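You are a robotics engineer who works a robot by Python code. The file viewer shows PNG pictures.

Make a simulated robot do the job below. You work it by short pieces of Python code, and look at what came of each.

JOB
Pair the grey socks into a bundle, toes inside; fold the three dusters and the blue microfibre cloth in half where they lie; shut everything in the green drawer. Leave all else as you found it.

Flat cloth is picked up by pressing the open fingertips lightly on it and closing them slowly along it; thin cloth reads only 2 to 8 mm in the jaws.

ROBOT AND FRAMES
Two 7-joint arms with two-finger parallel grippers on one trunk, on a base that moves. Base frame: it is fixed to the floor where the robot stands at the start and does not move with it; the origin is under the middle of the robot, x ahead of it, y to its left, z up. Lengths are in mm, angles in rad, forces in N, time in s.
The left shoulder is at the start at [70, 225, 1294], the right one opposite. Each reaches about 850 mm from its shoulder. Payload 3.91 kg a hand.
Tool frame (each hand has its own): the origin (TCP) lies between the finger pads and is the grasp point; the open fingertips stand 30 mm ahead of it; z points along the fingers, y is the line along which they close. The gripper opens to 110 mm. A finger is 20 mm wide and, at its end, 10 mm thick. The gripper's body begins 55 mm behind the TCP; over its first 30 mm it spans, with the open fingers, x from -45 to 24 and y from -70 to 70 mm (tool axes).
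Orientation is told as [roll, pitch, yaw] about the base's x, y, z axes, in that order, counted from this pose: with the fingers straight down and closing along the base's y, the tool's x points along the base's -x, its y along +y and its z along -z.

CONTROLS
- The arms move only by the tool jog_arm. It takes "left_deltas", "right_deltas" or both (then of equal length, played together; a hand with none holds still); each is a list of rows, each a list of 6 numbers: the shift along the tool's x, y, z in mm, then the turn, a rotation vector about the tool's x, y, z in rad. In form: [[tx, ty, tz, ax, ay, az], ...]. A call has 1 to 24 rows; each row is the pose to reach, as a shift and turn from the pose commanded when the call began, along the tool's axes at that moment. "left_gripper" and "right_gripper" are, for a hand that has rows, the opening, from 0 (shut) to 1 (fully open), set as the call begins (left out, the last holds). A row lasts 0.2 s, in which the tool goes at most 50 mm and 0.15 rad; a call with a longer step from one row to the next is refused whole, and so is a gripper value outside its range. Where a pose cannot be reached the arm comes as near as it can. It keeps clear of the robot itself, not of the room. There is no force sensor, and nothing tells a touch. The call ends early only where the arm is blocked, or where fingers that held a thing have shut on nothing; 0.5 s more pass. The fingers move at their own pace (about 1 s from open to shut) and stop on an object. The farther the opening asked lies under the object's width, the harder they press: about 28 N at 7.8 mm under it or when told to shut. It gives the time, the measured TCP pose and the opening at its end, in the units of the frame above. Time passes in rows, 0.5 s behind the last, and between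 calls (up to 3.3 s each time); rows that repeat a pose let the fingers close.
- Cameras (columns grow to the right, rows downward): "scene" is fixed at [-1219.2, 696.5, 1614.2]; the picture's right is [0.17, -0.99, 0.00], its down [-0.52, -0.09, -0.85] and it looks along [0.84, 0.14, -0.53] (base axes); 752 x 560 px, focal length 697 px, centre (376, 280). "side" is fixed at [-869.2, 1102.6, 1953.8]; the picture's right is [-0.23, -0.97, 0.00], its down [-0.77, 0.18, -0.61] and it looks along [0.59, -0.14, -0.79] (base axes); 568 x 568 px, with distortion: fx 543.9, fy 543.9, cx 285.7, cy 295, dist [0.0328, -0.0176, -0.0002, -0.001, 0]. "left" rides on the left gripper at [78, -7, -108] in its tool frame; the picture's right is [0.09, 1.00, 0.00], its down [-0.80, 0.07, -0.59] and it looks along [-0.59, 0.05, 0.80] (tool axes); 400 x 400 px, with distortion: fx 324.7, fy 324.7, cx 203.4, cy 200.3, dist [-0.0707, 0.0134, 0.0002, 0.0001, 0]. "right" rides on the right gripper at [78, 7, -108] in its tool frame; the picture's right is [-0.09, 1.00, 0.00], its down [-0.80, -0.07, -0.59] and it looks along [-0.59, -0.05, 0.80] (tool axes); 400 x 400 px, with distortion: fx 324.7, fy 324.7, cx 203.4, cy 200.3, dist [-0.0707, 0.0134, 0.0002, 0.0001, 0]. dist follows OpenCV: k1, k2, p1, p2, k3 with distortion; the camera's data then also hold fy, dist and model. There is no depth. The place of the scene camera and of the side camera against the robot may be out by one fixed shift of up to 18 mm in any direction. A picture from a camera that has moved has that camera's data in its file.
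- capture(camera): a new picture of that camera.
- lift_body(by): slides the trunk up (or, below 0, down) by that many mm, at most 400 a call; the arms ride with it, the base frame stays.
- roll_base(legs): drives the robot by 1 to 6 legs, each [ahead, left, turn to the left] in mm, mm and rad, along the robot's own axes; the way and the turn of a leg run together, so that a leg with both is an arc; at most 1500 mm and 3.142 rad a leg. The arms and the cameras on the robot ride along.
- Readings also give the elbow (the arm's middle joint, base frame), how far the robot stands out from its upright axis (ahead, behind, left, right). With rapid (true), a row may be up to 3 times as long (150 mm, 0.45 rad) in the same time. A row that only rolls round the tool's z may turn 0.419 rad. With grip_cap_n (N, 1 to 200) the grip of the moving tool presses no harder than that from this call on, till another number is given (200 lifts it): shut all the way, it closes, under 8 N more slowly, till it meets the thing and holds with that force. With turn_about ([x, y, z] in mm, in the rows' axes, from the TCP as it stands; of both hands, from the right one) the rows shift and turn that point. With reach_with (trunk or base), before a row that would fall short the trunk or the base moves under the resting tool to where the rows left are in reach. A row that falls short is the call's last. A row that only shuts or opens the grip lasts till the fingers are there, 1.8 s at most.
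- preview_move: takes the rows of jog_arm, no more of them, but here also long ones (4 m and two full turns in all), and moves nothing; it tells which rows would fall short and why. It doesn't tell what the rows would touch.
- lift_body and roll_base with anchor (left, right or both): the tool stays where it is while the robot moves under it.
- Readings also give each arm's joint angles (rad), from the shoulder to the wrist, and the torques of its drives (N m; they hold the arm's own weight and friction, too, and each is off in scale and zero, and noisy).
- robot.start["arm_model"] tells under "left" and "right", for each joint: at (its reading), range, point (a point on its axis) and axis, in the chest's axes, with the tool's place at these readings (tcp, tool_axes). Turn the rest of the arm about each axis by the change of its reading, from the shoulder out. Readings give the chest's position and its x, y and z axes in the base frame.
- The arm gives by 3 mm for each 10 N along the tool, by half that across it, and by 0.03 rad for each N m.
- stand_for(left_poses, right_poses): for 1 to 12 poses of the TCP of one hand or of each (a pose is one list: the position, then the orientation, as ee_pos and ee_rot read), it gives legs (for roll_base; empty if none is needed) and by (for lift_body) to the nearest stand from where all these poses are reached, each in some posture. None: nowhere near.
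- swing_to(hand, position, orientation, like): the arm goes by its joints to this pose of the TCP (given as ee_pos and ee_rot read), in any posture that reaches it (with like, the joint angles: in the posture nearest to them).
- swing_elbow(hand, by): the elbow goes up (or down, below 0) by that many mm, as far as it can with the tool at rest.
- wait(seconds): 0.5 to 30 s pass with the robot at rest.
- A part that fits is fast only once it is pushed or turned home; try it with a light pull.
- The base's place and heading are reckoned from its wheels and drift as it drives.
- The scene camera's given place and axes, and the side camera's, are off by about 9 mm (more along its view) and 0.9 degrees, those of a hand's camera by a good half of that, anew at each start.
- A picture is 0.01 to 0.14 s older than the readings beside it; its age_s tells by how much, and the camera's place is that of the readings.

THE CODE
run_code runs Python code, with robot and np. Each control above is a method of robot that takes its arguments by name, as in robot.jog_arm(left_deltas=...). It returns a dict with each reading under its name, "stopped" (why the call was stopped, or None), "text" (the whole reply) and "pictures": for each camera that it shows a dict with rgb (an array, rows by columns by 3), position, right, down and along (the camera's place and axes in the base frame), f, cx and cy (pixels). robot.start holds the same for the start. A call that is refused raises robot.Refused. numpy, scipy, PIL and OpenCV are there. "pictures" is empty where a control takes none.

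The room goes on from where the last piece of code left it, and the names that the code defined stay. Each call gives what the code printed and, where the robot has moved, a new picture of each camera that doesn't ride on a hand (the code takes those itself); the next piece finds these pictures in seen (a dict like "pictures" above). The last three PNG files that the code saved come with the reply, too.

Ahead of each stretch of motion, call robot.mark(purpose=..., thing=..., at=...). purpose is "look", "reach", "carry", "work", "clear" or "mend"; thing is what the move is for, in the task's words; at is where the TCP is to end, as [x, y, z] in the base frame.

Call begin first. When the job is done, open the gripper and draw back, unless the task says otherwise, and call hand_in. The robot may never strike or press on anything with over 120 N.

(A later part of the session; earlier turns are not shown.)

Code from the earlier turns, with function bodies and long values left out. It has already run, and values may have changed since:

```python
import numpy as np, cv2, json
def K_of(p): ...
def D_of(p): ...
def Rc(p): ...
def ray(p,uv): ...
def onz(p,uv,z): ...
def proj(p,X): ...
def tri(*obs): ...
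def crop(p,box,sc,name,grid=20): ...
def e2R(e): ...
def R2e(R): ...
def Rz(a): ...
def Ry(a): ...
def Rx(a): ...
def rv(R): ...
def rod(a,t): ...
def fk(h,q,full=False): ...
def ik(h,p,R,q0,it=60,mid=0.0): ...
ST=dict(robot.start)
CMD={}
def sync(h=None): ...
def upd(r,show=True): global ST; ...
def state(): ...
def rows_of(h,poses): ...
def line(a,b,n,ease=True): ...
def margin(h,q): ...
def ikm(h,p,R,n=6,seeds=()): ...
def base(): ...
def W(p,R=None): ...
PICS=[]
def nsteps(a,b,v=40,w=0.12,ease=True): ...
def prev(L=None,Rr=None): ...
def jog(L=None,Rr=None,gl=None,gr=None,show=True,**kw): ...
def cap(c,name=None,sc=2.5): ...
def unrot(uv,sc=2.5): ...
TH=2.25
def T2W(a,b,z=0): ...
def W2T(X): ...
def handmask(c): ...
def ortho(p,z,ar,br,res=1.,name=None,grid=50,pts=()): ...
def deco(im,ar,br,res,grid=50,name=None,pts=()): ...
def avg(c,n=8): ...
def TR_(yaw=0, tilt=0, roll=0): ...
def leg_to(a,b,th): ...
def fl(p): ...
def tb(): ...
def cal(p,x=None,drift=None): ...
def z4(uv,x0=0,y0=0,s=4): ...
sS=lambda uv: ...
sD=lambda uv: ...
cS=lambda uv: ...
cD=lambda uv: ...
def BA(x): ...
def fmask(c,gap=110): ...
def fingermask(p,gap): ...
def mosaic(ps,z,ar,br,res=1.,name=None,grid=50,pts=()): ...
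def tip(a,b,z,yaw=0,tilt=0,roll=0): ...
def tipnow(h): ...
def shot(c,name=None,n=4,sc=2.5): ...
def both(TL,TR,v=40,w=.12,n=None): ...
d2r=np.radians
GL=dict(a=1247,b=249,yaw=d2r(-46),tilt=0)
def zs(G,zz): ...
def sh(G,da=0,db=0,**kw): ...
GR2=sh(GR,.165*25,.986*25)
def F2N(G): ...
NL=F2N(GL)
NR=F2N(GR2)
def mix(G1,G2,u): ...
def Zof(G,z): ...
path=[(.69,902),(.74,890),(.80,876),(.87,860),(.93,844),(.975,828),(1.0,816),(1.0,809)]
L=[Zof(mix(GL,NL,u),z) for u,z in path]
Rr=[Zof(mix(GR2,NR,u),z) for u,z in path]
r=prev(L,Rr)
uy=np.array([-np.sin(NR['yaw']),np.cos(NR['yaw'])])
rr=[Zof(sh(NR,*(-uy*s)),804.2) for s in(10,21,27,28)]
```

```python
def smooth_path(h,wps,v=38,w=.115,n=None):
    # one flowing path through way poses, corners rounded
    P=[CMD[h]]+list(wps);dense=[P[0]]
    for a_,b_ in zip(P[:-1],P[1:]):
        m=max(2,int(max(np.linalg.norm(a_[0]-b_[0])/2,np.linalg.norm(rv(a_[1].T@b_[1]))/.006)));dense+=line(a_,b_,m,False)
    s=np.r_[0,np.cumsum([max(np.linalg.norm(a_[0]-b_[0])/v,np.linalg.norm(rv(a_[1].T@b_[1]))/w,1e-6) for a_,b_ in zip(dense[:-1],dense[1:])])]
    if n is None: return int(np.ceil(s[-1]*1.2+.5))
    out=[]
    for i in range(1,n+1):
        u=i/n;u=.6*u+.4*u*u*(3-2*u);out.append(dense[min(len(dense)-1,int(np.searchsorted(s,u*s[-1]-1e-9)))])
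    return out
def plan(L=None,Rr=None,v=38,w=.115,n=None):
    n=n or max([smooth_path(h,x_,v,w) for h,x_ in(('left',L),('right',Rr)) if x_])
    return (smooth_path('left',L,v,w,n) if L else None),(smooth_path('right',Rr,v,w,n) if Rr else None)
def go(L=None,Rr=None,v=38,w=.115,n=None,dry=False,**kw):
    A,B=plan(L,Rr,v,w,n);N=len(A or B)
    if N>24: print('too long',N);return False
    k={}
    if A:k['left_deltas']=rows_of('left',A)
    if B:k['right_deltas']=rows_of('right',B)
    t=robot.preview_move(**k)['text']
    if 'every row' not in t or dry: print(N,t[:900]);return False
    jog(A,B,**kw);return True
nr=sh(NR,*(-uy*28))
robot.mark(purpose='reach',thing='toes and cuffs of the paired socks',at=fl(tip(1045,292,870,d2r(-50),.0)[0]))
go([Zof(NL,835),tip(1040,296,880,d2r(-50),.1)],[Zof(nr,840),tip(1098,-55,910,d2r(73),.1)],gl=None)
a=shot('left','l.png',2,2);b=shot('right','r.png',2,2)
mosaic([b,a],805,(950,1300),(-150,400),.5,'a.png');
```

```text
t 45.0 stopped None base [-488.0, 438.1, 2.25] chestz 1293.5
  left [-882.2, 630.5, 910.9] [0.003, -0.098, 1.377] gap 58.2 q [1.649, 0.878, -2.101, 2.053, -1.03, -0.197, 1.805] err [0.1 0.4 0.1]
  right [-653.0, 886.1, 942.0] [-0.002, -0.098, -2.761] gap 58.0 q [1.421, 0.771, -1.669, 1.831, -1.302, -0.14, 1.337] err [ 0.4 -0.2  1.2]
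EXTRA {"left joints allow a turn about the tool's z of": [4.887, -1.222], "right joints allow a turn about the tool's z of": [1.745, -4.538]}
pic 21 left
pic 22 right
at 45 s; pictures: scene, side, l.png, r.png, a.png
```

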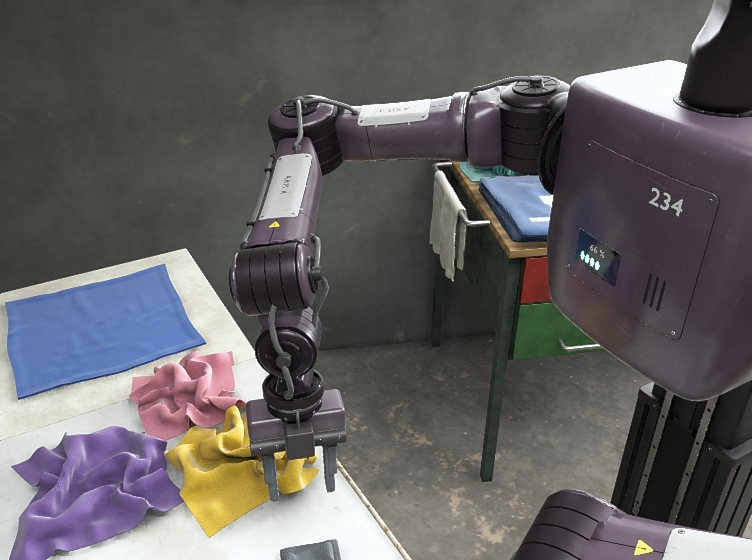

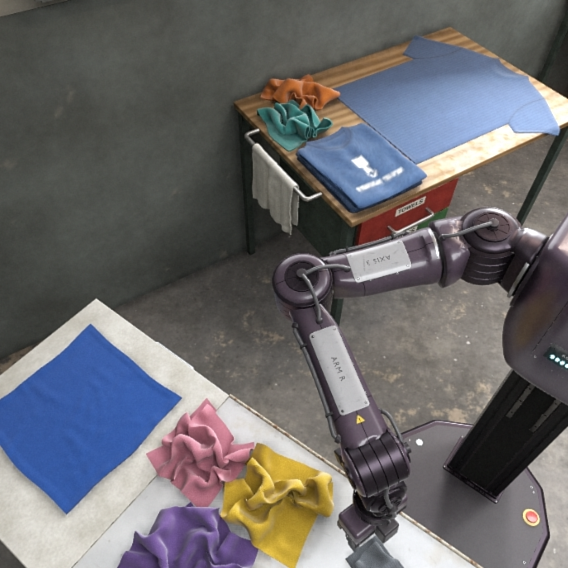

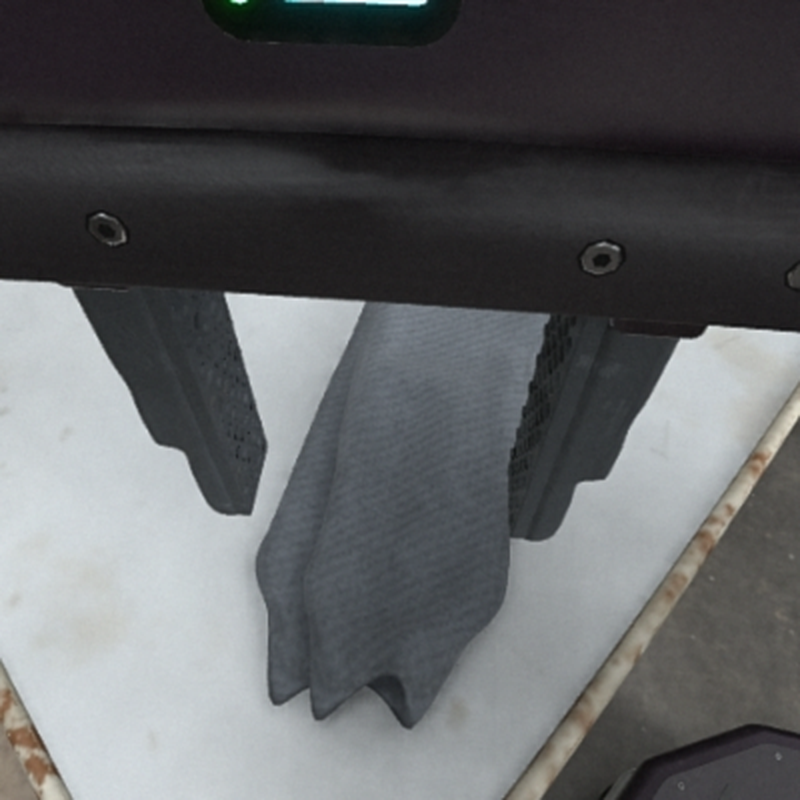

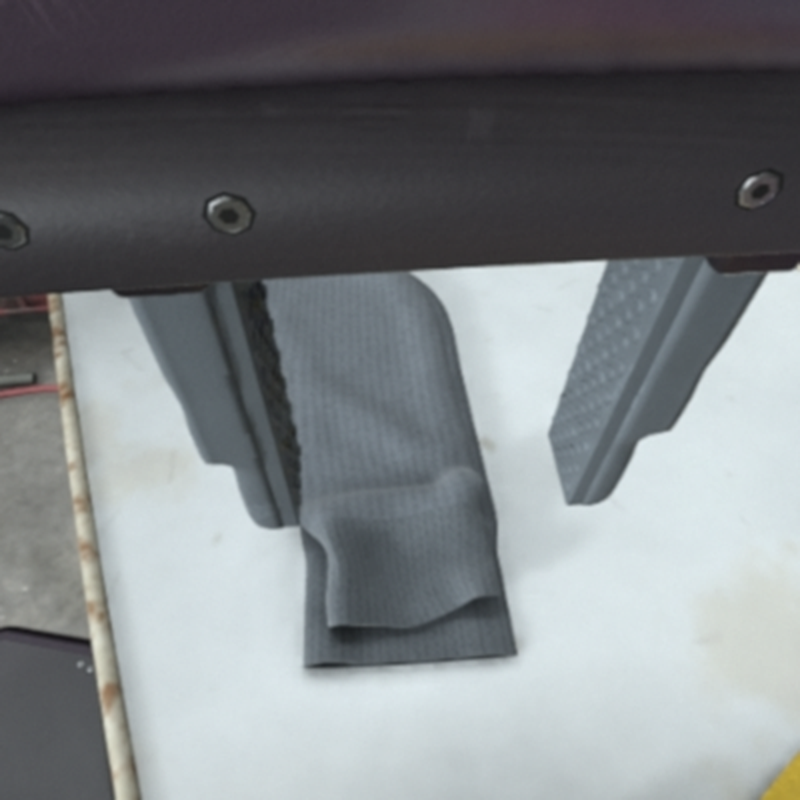

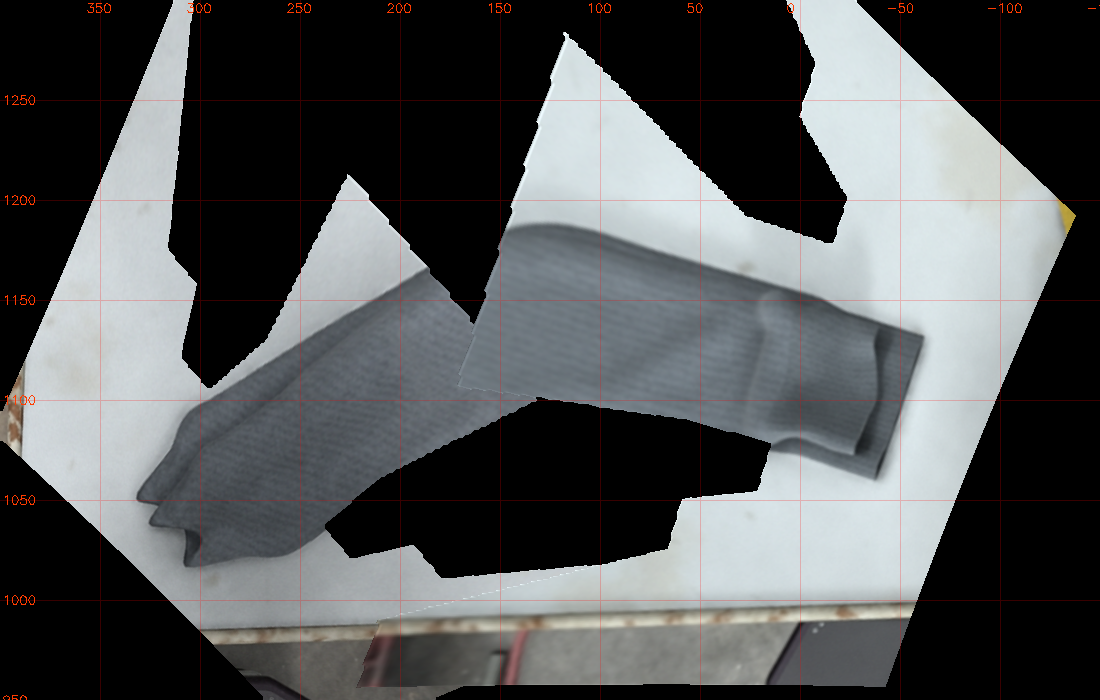

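```python
G1=dict(a=1047.,b=299.,yaw=d2r(-58.5),tilt=.4)
E1=dict(a=1136.,b=110.,yaw=d2r(-72),tilt=-.55)
def foldpath(G,E,z0,z1,h,n=14,pw=1.0):
    out=[]
    for i in range(1,n+1):
        t=i/n;u=.6*(1-np.cos(np.pi*t))/2+.4*t
        g=mix(G,E,u);z=z0+(z1-z0)*t+h*np.sin(np.pi*t)**pw
        out.append(Zof(g,z))
    return out
A,_=plan([Zof(G1,835),Zof(G1,806)]);A+=[Zof(G1,802),Zof(G1,799.8)]
fp=foldpath(G1,E1,801,814,72)
RW=tip(1090,-165,915,d2r(73),.1)
r=prev(A[-3:]+fp,line(CMD['right'],RW,6)+[RW]*11)
if 'every row' in r['text']:
    robot.mark(purpose='reach',thing='toes of the paired socks',at=fl(A[-1][0]))
    jog(A,None,gl=92/110);print(tipnow('left'))
    a=shot('left','l.png',2,2)
```

```text
left hand would fall short: row 15, 16, 17 (row 15: the arm would meet the robot's body; short by 6.0 mm and 0.017 rad; no clear posture reaches the last pose from here; it does with the base 0.0 mm ahead and -100.0 to the left; it does with the tool turned by [0.244, 0.035, -0.105] rad about the base axes; with reach_with the robot looks for a place from which the rows are in reach)
at 45 s; pictures: scene, side
```

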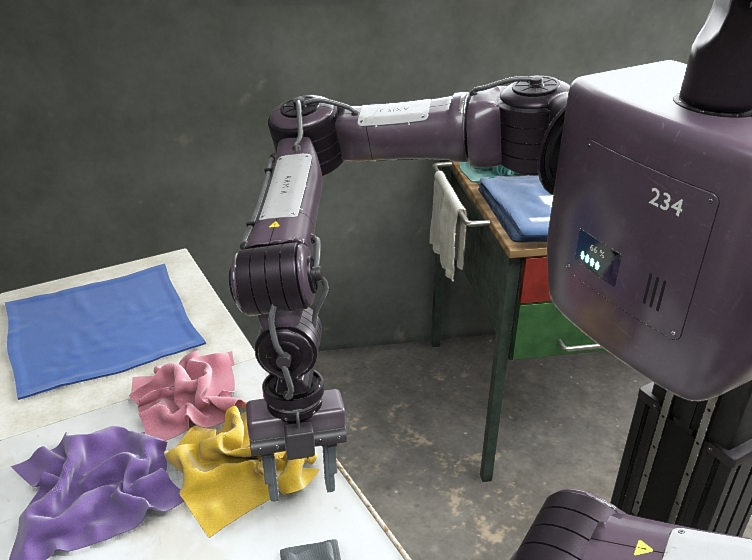

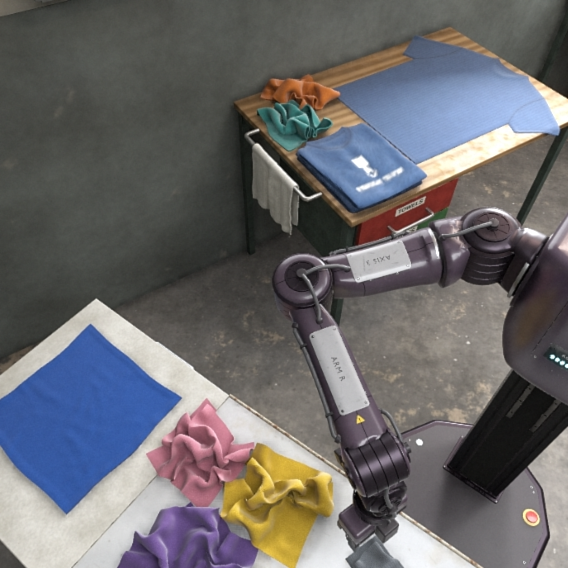

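```python
G1=dict(a=1050.,b=294.,yaw=d2r(-58.5),tilt=.6)
E1=dict(a=1134.,b=115.,yaw=d2r(-70),tilt=-.33)
A,_=plan([Zof(G1,835),Zof(G1,806)]);A+=[Zof(G1,802),Zof(G1,799.8)]
fp=foldpath(G1,E1,801,814,70)
r=prev(A[-3:]+fp,line(CMD['right'],RW,6)+[RW]*11)
if 'every row' in r['text']:
    robot.mark(purpose='reach',thing='toes of the paired socks',at=fl(A[-1][0]))
    jog(A,None,gl=92/110);print(tipnow('left'))
    a=shot('left','l.png',2,2)
```

```text
every row is in reach
t 47.0 stopped None base [-488.0, 438.1, 2.25] chestz 1293.8
  left [-890.7, 624.4, 830.8] [0.003, -0.597, 1.231] gap 92.0 q [1.251, 1.182, -2.129, 1.937, -0.227, -0.122, 1.035] err [0.5 0.3 0.6]
  right [-652.8, 885.7, 941.7] [-0.002, -0.1, -2.761] gap 58.0 q [1.419, 0.771, -1.67, 1.831, -1.3, -0.141, 1.335] err [ 0.6 -0.6  0.9]
EXTRA {"left joints allow a turn about the tool's z of": [4.189, -2.094]}
(array([1054.3,  286.5,  806. ]), array([811.5, 811.7, 800.2, 800.5]))
pic 23 left
at 47 s; pictures: scene, side, l.png
```

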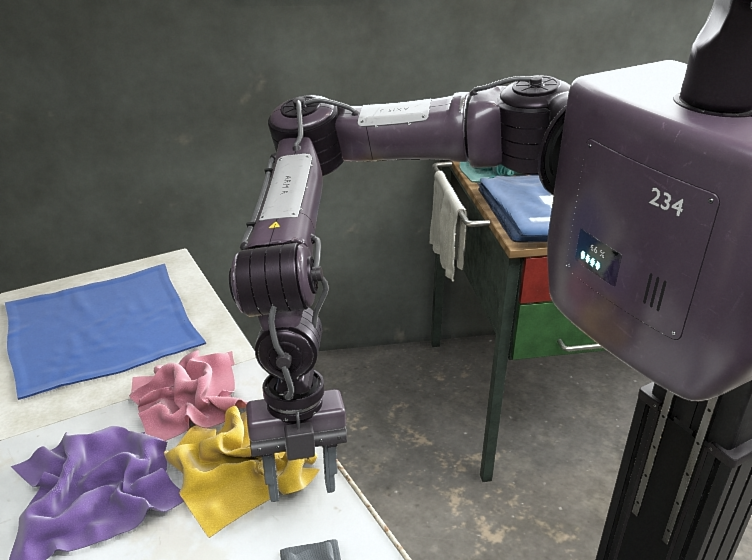

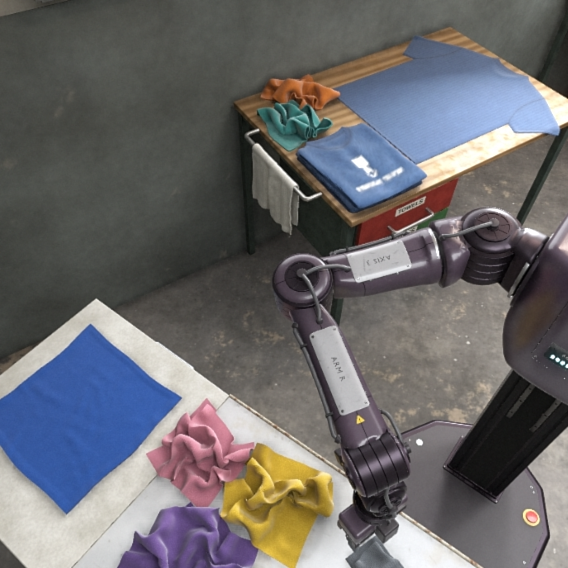

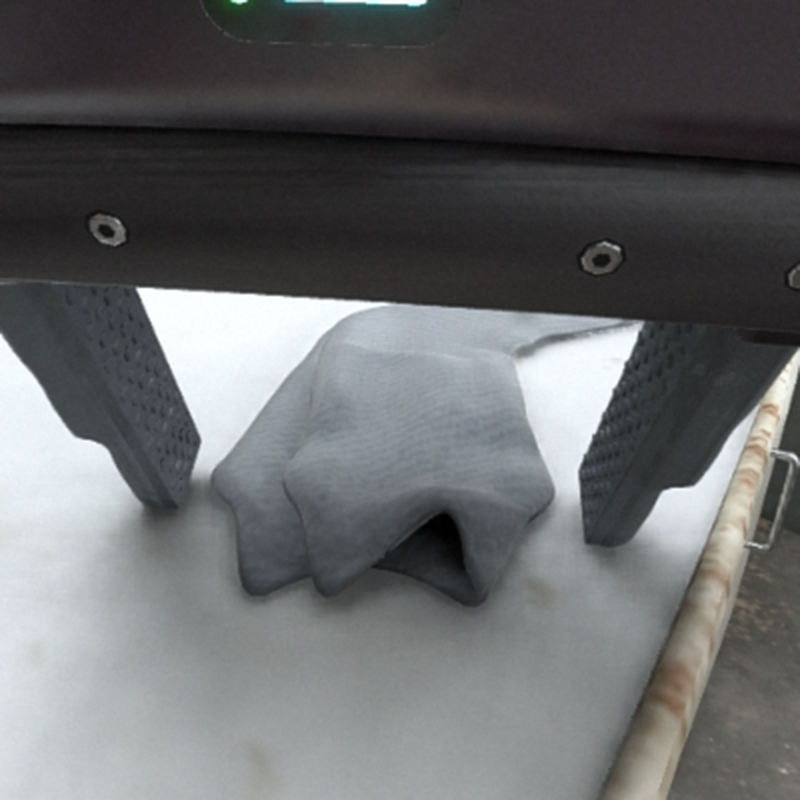

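```python
jog([Zof(G1,798.5)]*10,None,gl=0,grip_cap_n=7.9);print(tipnow('left'))
a=shot('left','l.png',2,2)
```

```text
t 49.9 stopped None base [-488.0, 438.0, 2.25] chestz 1293.8
  left [-891.6, 624.2, 830.6] [0.002, -0.606, 1.23] gap 62.8 q [1.244, 1.183, -2.126, 1.932, -0.216, -0.11, 1.03] err [-0.4  0.1  1.7]
  right [-653.2, 885.5, 941.8] [-0.002, -0.1, -2.761] gap 58.0 q [1.419, 0.77, -1.67, 1.829, -1.3, -0.14, 1.335] err [ 0.2 -0.8  1. ]
EXTRA {"left joints allow a turn about the tool's z of": [4.189, -2.094]}
(array([1054.7,  287.1,  805.9]), array([811.6, 811.7, 800.2, 800.3]))
pic 24 left
at 50 s; pictures: scene, side, l.png
```

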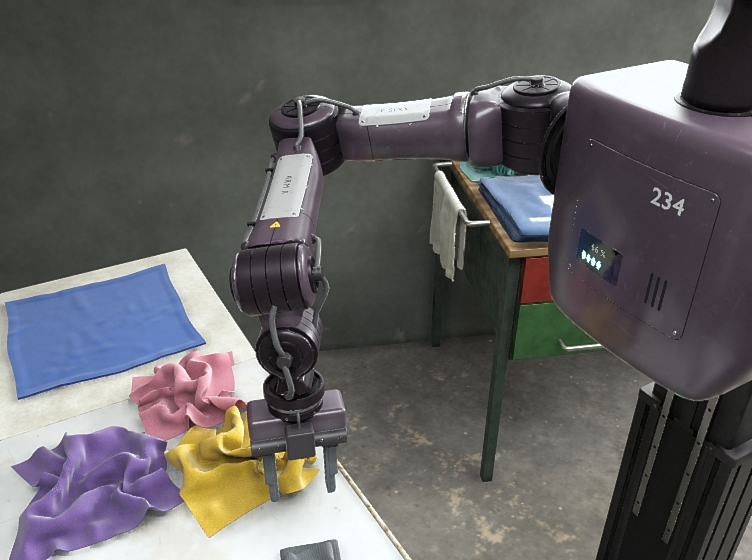

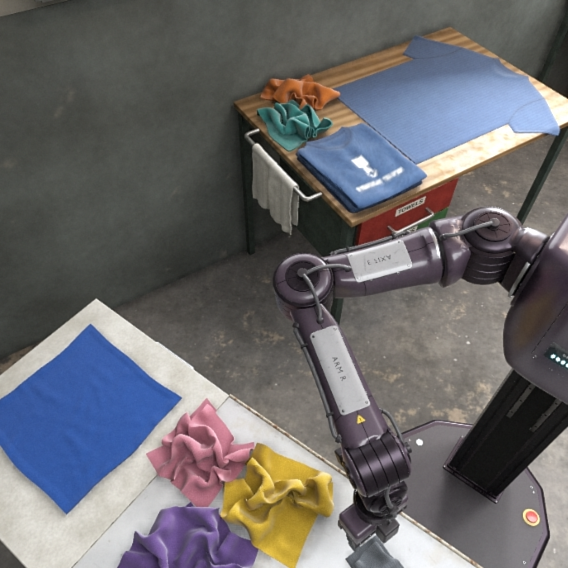

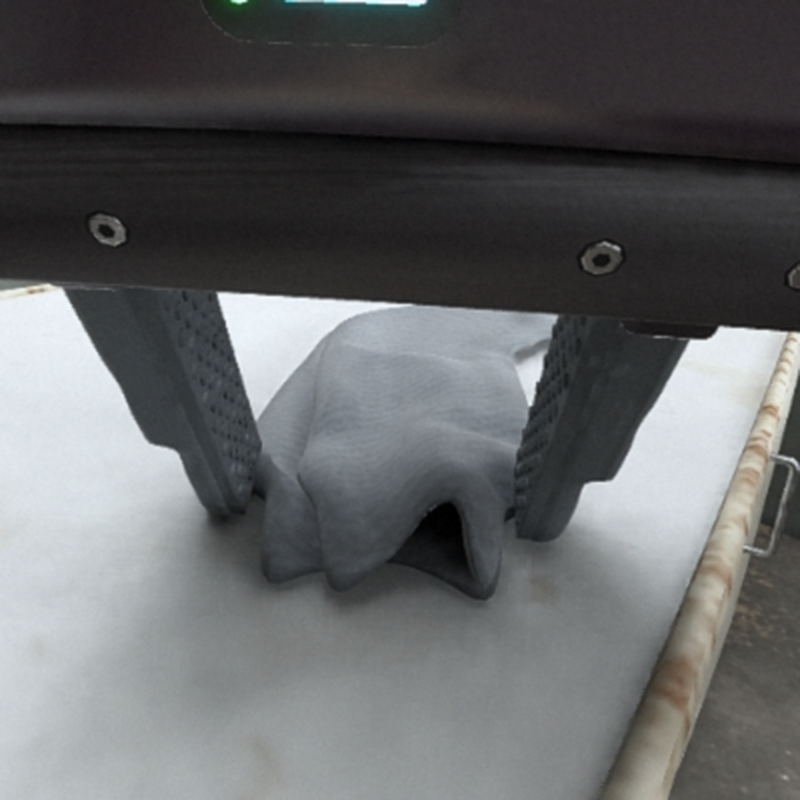

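```python
ZT=800.2
jog([CMD['left']],None,gl=0,grip_cap_n=14);print(tipnow('left'))
a=shot('left','l.png',2,2)
```

```text
t 51.2 stopped stopped in row 1 (left hand): the held thing left the tool; the commanded pose is now the measured one base [-488.0, 438.1, 2.25] chestz 1293.8
  left [-891.7, 623.8, 830.7] [0.002, -0.606, 1.232] gap 35.2 q [1.243, 1.185, -2.124, 1.934, -0.218, -0.112, 1.03] err [-0.5 -0.3  1.8]
  right [-653.1, 885.5, 941.9] [-0.002, -0.1, -2.761] gap 58.0 q [1.419, 0.77, -1.67, 1.829, -1.3, -0.14, 1.335] err [ 0.3 -0.8  1.1]
EXTRA {"left joints allow a turn about the tool's z of": [4.189, -2.094], 'stopped in row 1 (left hand)': 'the held thing left the tool; the commanded pose is now the measured one'}
(array([1054.5,  287.4,  806. ]), array([811.7, 811.8, 800.3, 800.4]))
pic 25 left
at 53 s; pictures: scene, side, l.png
```

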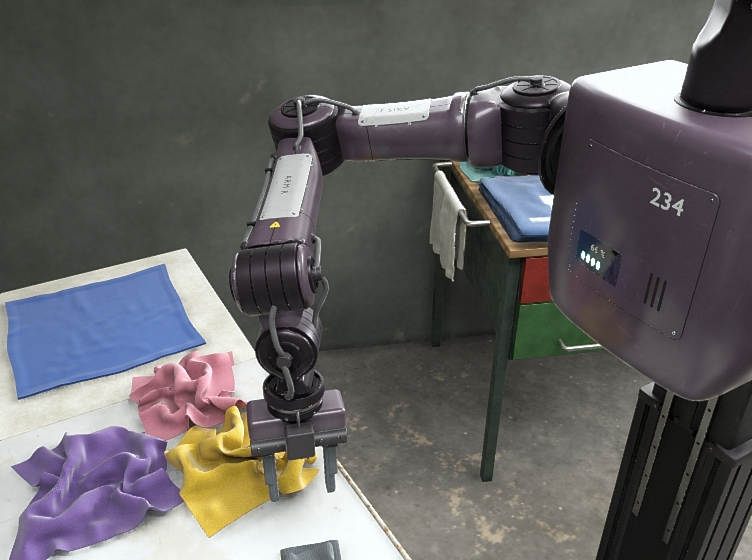

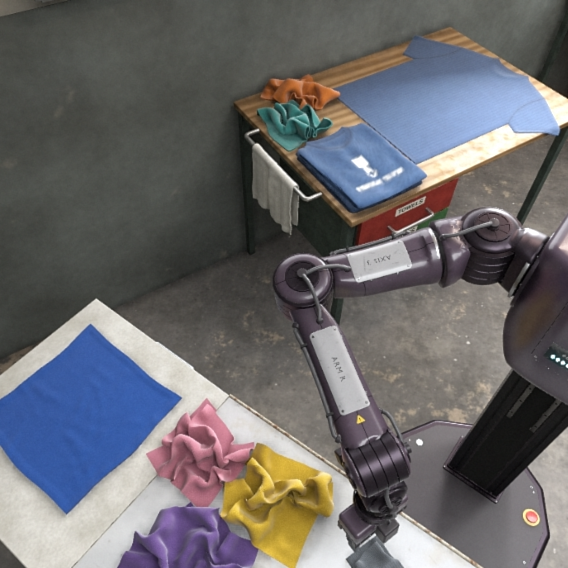

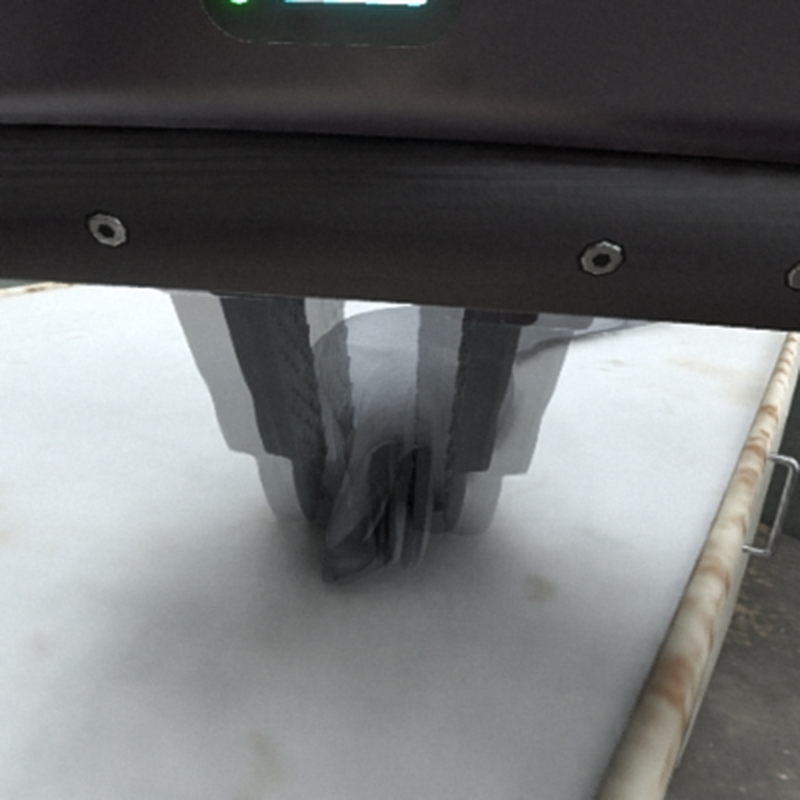

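```python
_jog=jog
def jog(L=None,Rr=None,gl=None,gr=None,show=True,**kw):
    if L: kw['left_deltas']=rows_of('left',L)
    if Rr: kw['right_deltas']=rows_of('right',Rr)
    if gl is not None: kw['left_gripper']=gl
    if gr is not None: kw['right_gripper']=gr
    r=robot.jog_arm(**kw)
    if L: CMD['left']=(np.array(L[-1][0],float),L[-1][1])
    if Rr: CMD['right']=(np.array(Rr[-1][0],float),Rr[-1][1])
    upd(r,False)
    ex={k:v for k,v in r.items() if k not in robot.start and k!='text' and 'allow a turn' not in k}
    if show or r['stopped'] or ex: state()
    if ex: print('EXTRA',ex)
    if r['stopped']: sync()
    return r
def state():
    r=ST
    print('t',r['time'],'stopped',r['stopped'],'base',W2T([*base()[:2],0])[:2].round(1),round(base()[2]-TH,3),'chestz',r['chest position'][2])
    for h in('left','right'):
        t,zz=tipnow(h)
        print(' ',h,'tip',t,'low',zz.min(),'gap',r[h+'_finger_gap'],'q',np.round(r[h+'_joint angles'],2).tolist(),'err',W2T(np.array(r[h+'_ee_pos'])-CMD[h][0]).round(1),round(float(np.linalg.norm(rv(e2R(r[h+'_ee_rot'])@CMD[h][1].T))),3))
sync('left')
r=robot.capture(camera='left');print(r.keys(),r['text'])
r=robot.preview_move(left_deltas=[[0,0,-1,0,0,0]]);print(r.keys())
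a=shot('left','l.png',2,2)
```

```text
dict_keys(['stopped', 'text', 'taken', 'pictures']) taken
dict_keys(['stopped', 'text', 'every row is in reach', 'pictures'])
pic 26 left
at 53 s; pictures: scene, side, l.png
```

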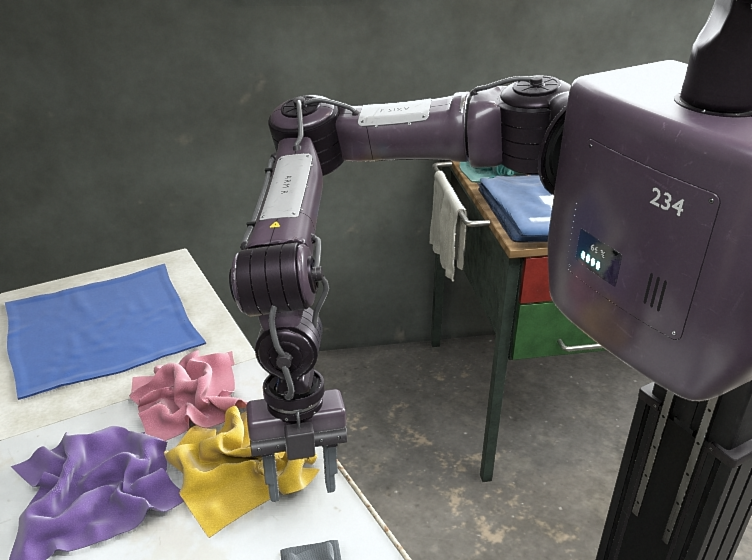

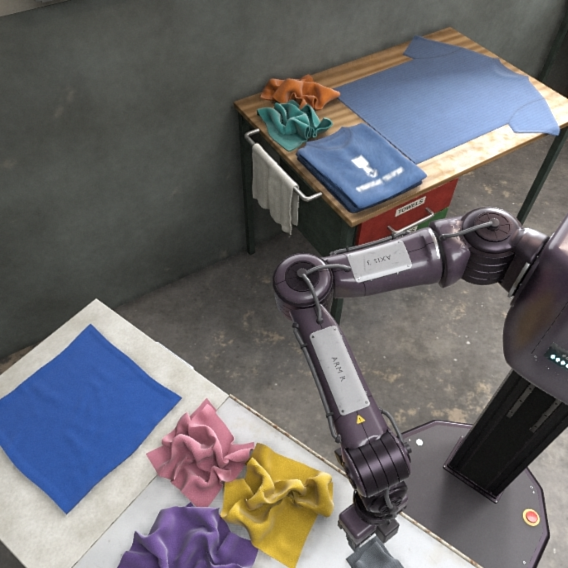

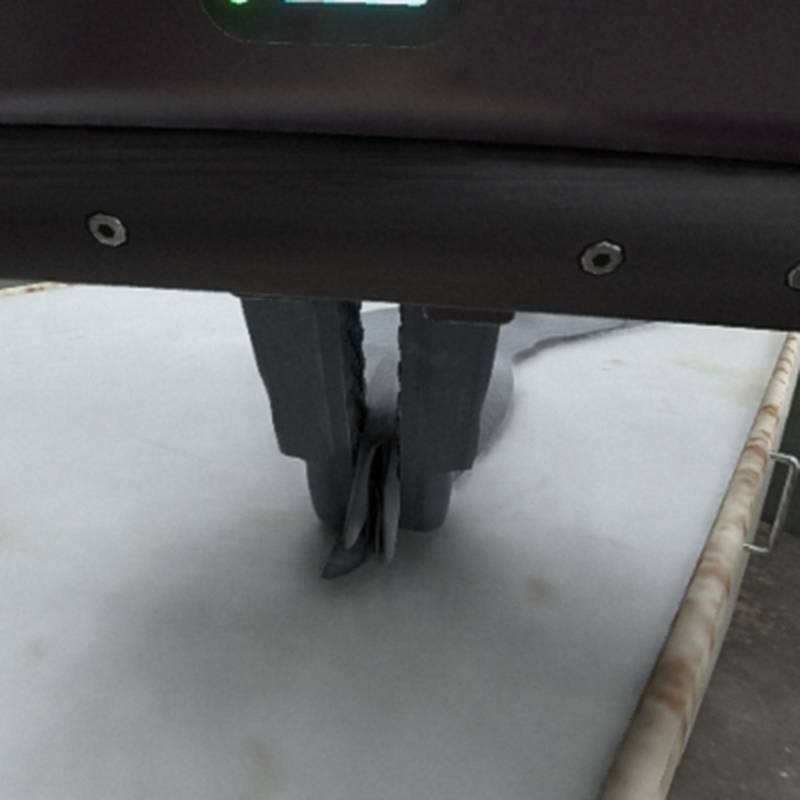

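```python
robot.mark(purpose='work',thing='fold the toes of the socks in',at=fl(fp[-1][0]))
jog(fp,line(CMD['right'],RW,7)+[RW]*7,gl=0,gr=95/110)
a=shot('left','l.png',2,2);b=shot('right','r.png',2,2)
```

```text
t 56.5 stopped None base [647.3 104.6] 0.0 chestz 1293.7
  left tip [1131.7  121.7  818.9] low 815.7 gap 6.8 q [1.42, -0.29, -2.25, 0.8, -1.34, 0.3, 1.48] err [ 1.  -2.2  1.7] 0.005
  right tip [1092.1 -156.1  916.5] low 915.6 gap 95.0 q [1.42, 1.08, -1.66, 1.88, -1.29, -0.09, 1.08] err [-0.8 -0.6  0.6] 0.004
pic 27 left
pic 28 right
at 57 s; pictures: scene, side, l.png, r.png
```

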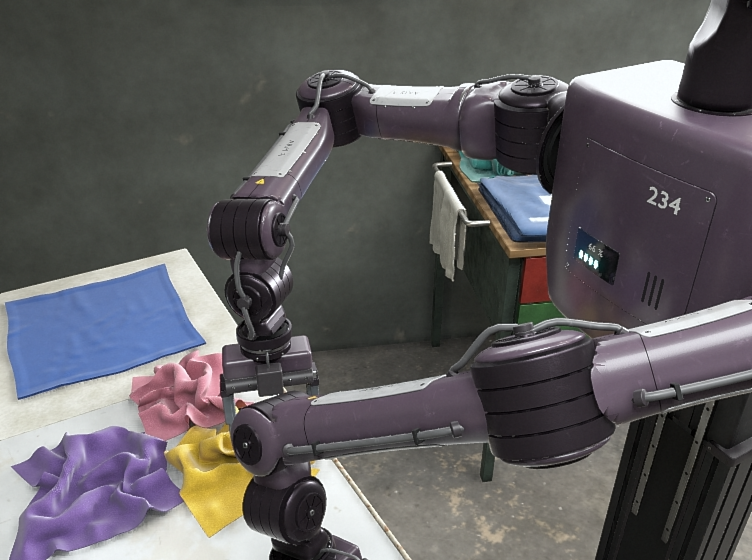

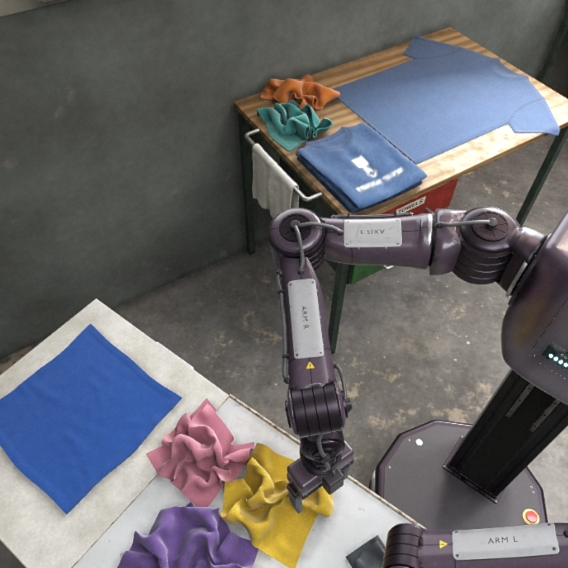

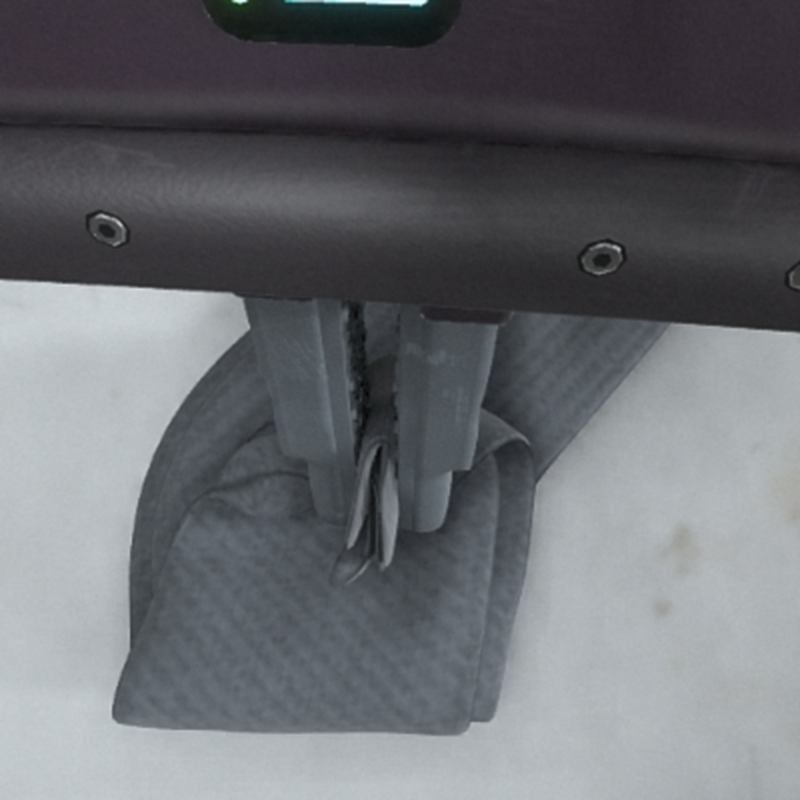

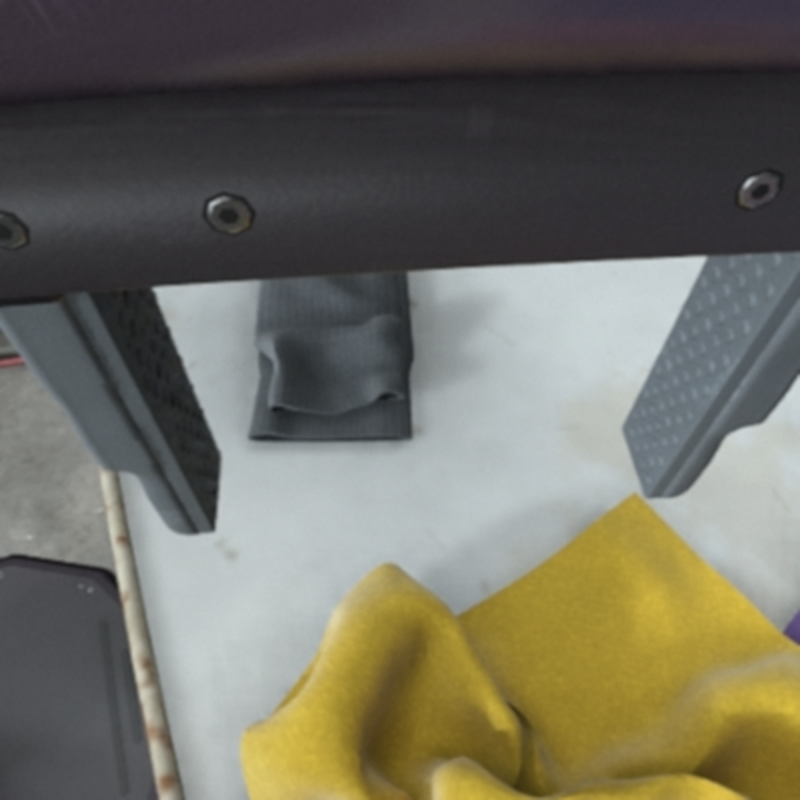

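```python
PICS[27]['gap']=6.8
mosaic([a,b],807,(1000,1250),(-100,300),.35,'a.png');
```

```text
at 57 s; pictures: a.png
```

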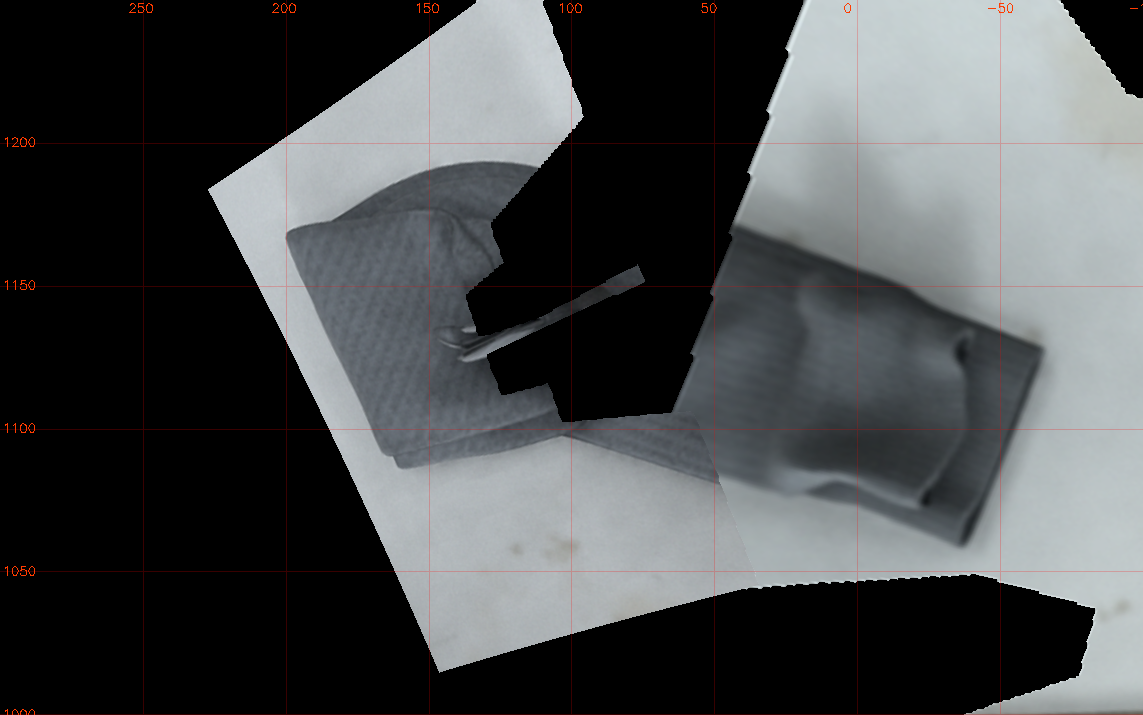

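```python
robot.mark(purpose='clear',thing='toes of the socks',at=fl(tip(1085,330,940,d2r(-75),.2)[0]))
jog([CMD['left']]*2,None,gl=55/110,show=False)
G2=dict(a=1105.,b=-22.,yaw=d2r(70),tilt=.6)
go([Zof(sh(E1,4,-8),850),Zof(sh(E1,-10,50,tilt=-.15),905),tip(1085,330,940,d2r(-75),.2)],[Zof(sh(G2,-5,-15,tilt=.45),860)],gr=36/110)
a=shot('left','l.png',2,2);b=shot('right','r.png',2,2)
mosaic([a,b],807,(1000,1250),(-100,300),.35,'a.png');
```

```text
t 66.1 stopped None base [647.4 104.5] 0.0 chestz 1295.4
  left tip [1087.7  320.8  942. ] low 940.0 gap 55.4 q [1.83, 1.03, -2.11, 1.99, -1.04, 0.06, 1.19] err [0.1 0.3 0. ] 0.003
  right tip [1103.   -28.5  865.5] low 861.1 gap 36.2 q [1.19, 0.99, -1.66, 1.87, -0.82, -0.13, 1.09] err [-0.1  0.1  1.1] 0.007
pic 29 left
pic 30 right
at 66 s; pictures: scene, side, l.png, r.png, a.png
```

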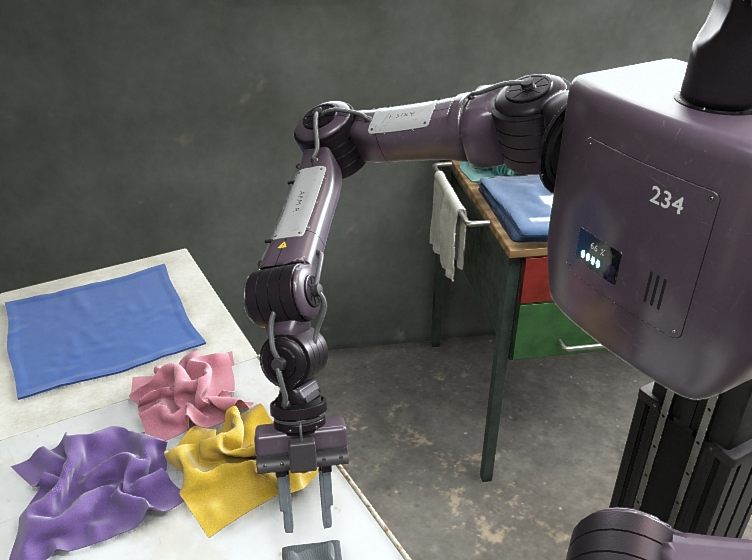

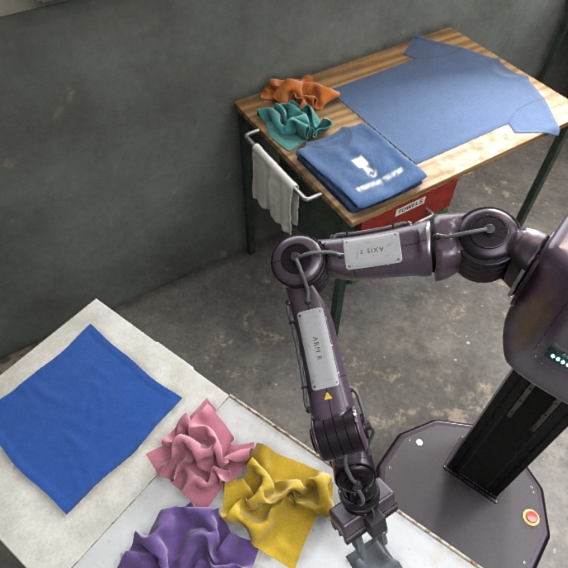

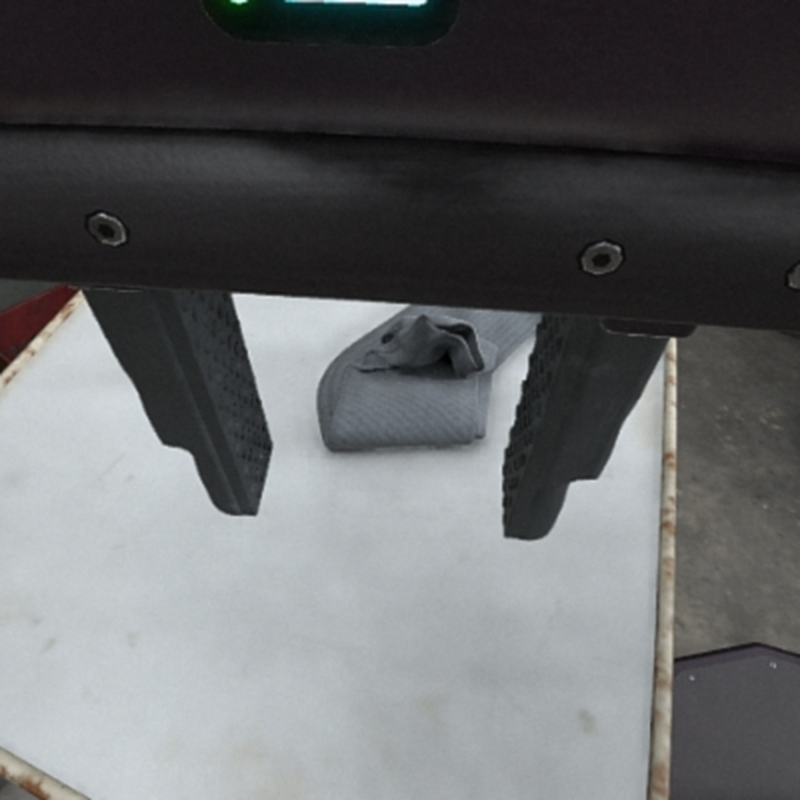

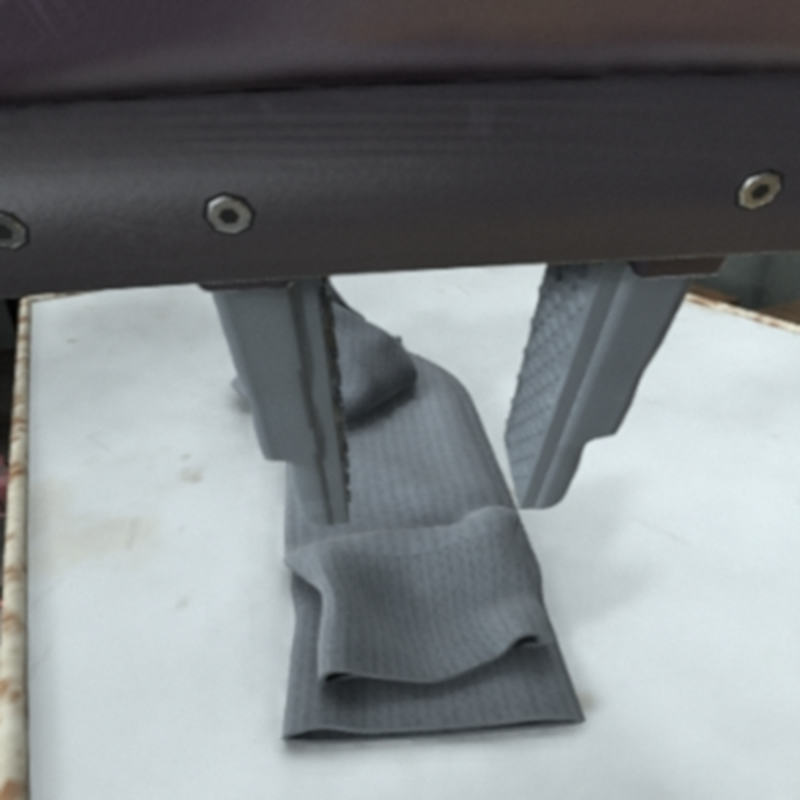

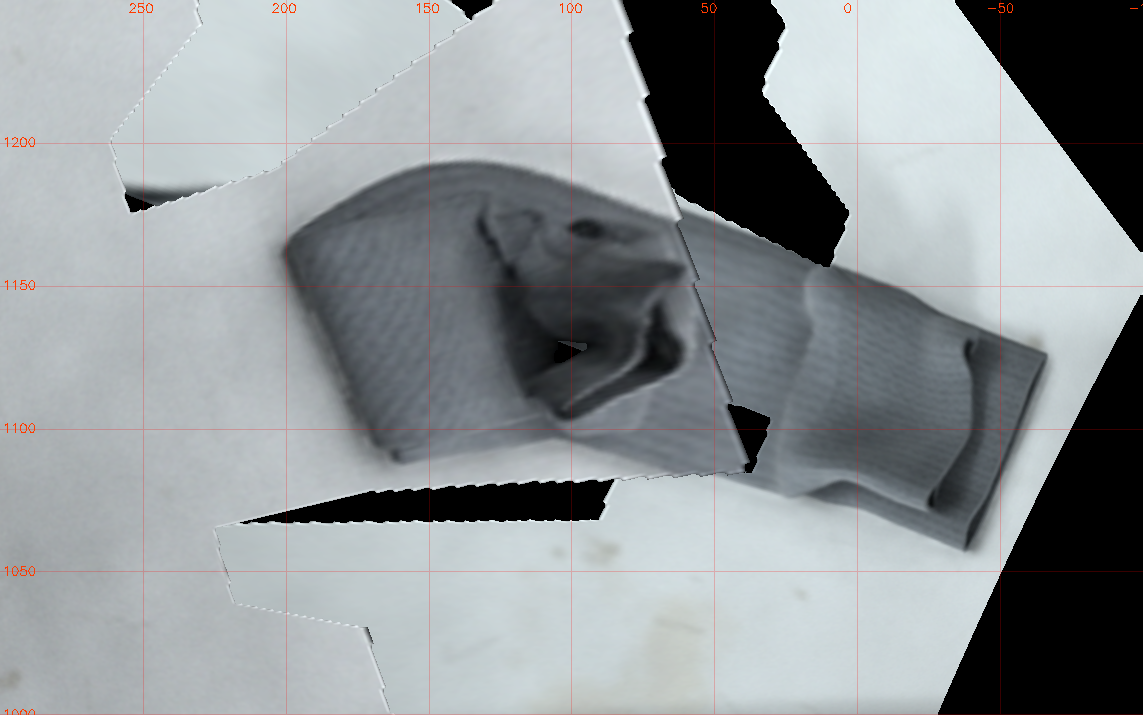

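```python
def u2(uv): return unrot(uv,2)
X,e=tri((a,u2((423,316))),(b,u2((330,282))));print(W2T(X),e)
G2=dict(a=1108.,b=-20.,yaw=d2r(69),tilt=.45)
for tl in(-.3,-.2,-.1,0):
    E2=dict(a=1134.,b=168.,yaw=d2r(92),tilt=tl)
    fp=foldpath(G2,E2,803,828,72)
    r=prev(line(CMD['left'],tip(1085,400,950,d2r(-75),.35),7)+[tip(1085,400,950,d2r(-75),.35)]*8,[Zof(G2,803)]+fp)
    if 'every' in r['text']:break
print(tl)
robot.mark(purpose='reach',thing='cuffs of the paired socks',at=fl(Zof(G2,803)[0]))
A,B=plan(None,[Zof(G2,830),Zof(G2,808)]);B+=[Zof(G2,804),Zof(G2,802)]
jog(None,B)
jog(None,[CMD['right']],gr=0,grip_cap_n=7)
b=shot('right','r.png',1,2)
```

```text
[1135.63715247  134.84938982  860.1       ] [1.5, 1.5]
right hand would fall short: row 14, 15 (row 14: the arm would meet the robot's body; short by 8.0 mm and 0.017 rad; no clear posture reaches the last pose from here; it does with the base 100.0 mm ahead and 0.0 to the left; it does with the tool turned by [0.192, 0.157, 0.07] rad about the base axes; with reach_with the robot looks for a place from which the rows are in reach)
every row is in reach
-0.2
t 67.3 stopped None base [647.4 104.5] 0.0 chestz 1294.8
  left tip [1087.1  320.6  942.4] low 940.3 gap 55.4 q [1.86, 1.02, -2.15, 2.0, -1.02, 0.07, 1.2] err [-0.5  0.1  0.4] 0.003
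  right tip [1111.7  -10.9  808.3] low 803.9 gap 36.4 q [1.12, 0.86, -1.72, 1.71, -0.69, -0.15, 1.04] err [0.6 0.7 1.9] 0.003
t 70.1 stopped None base [647.4 104.5] 0.0 chestz 1294.7
  left tip [1087.2  320.7  942.4] low 940.3 gap 55.4 q [1.86, 1.02, -2.15, 2.0, -1.02, 0.07, 1.2] err [-0.4  0.2  0.4] 0.003
  right tip [1111.8  -10.6  808.7] low 804.4 gap 6.8 q [1.11, 0.86, -1.72, 1.71, -0.68, -0.14, 1.04] err [0.5 0.8 2.3] 0.004
pic 31 right
at 70 s; pictures: scene, side, r.png
```

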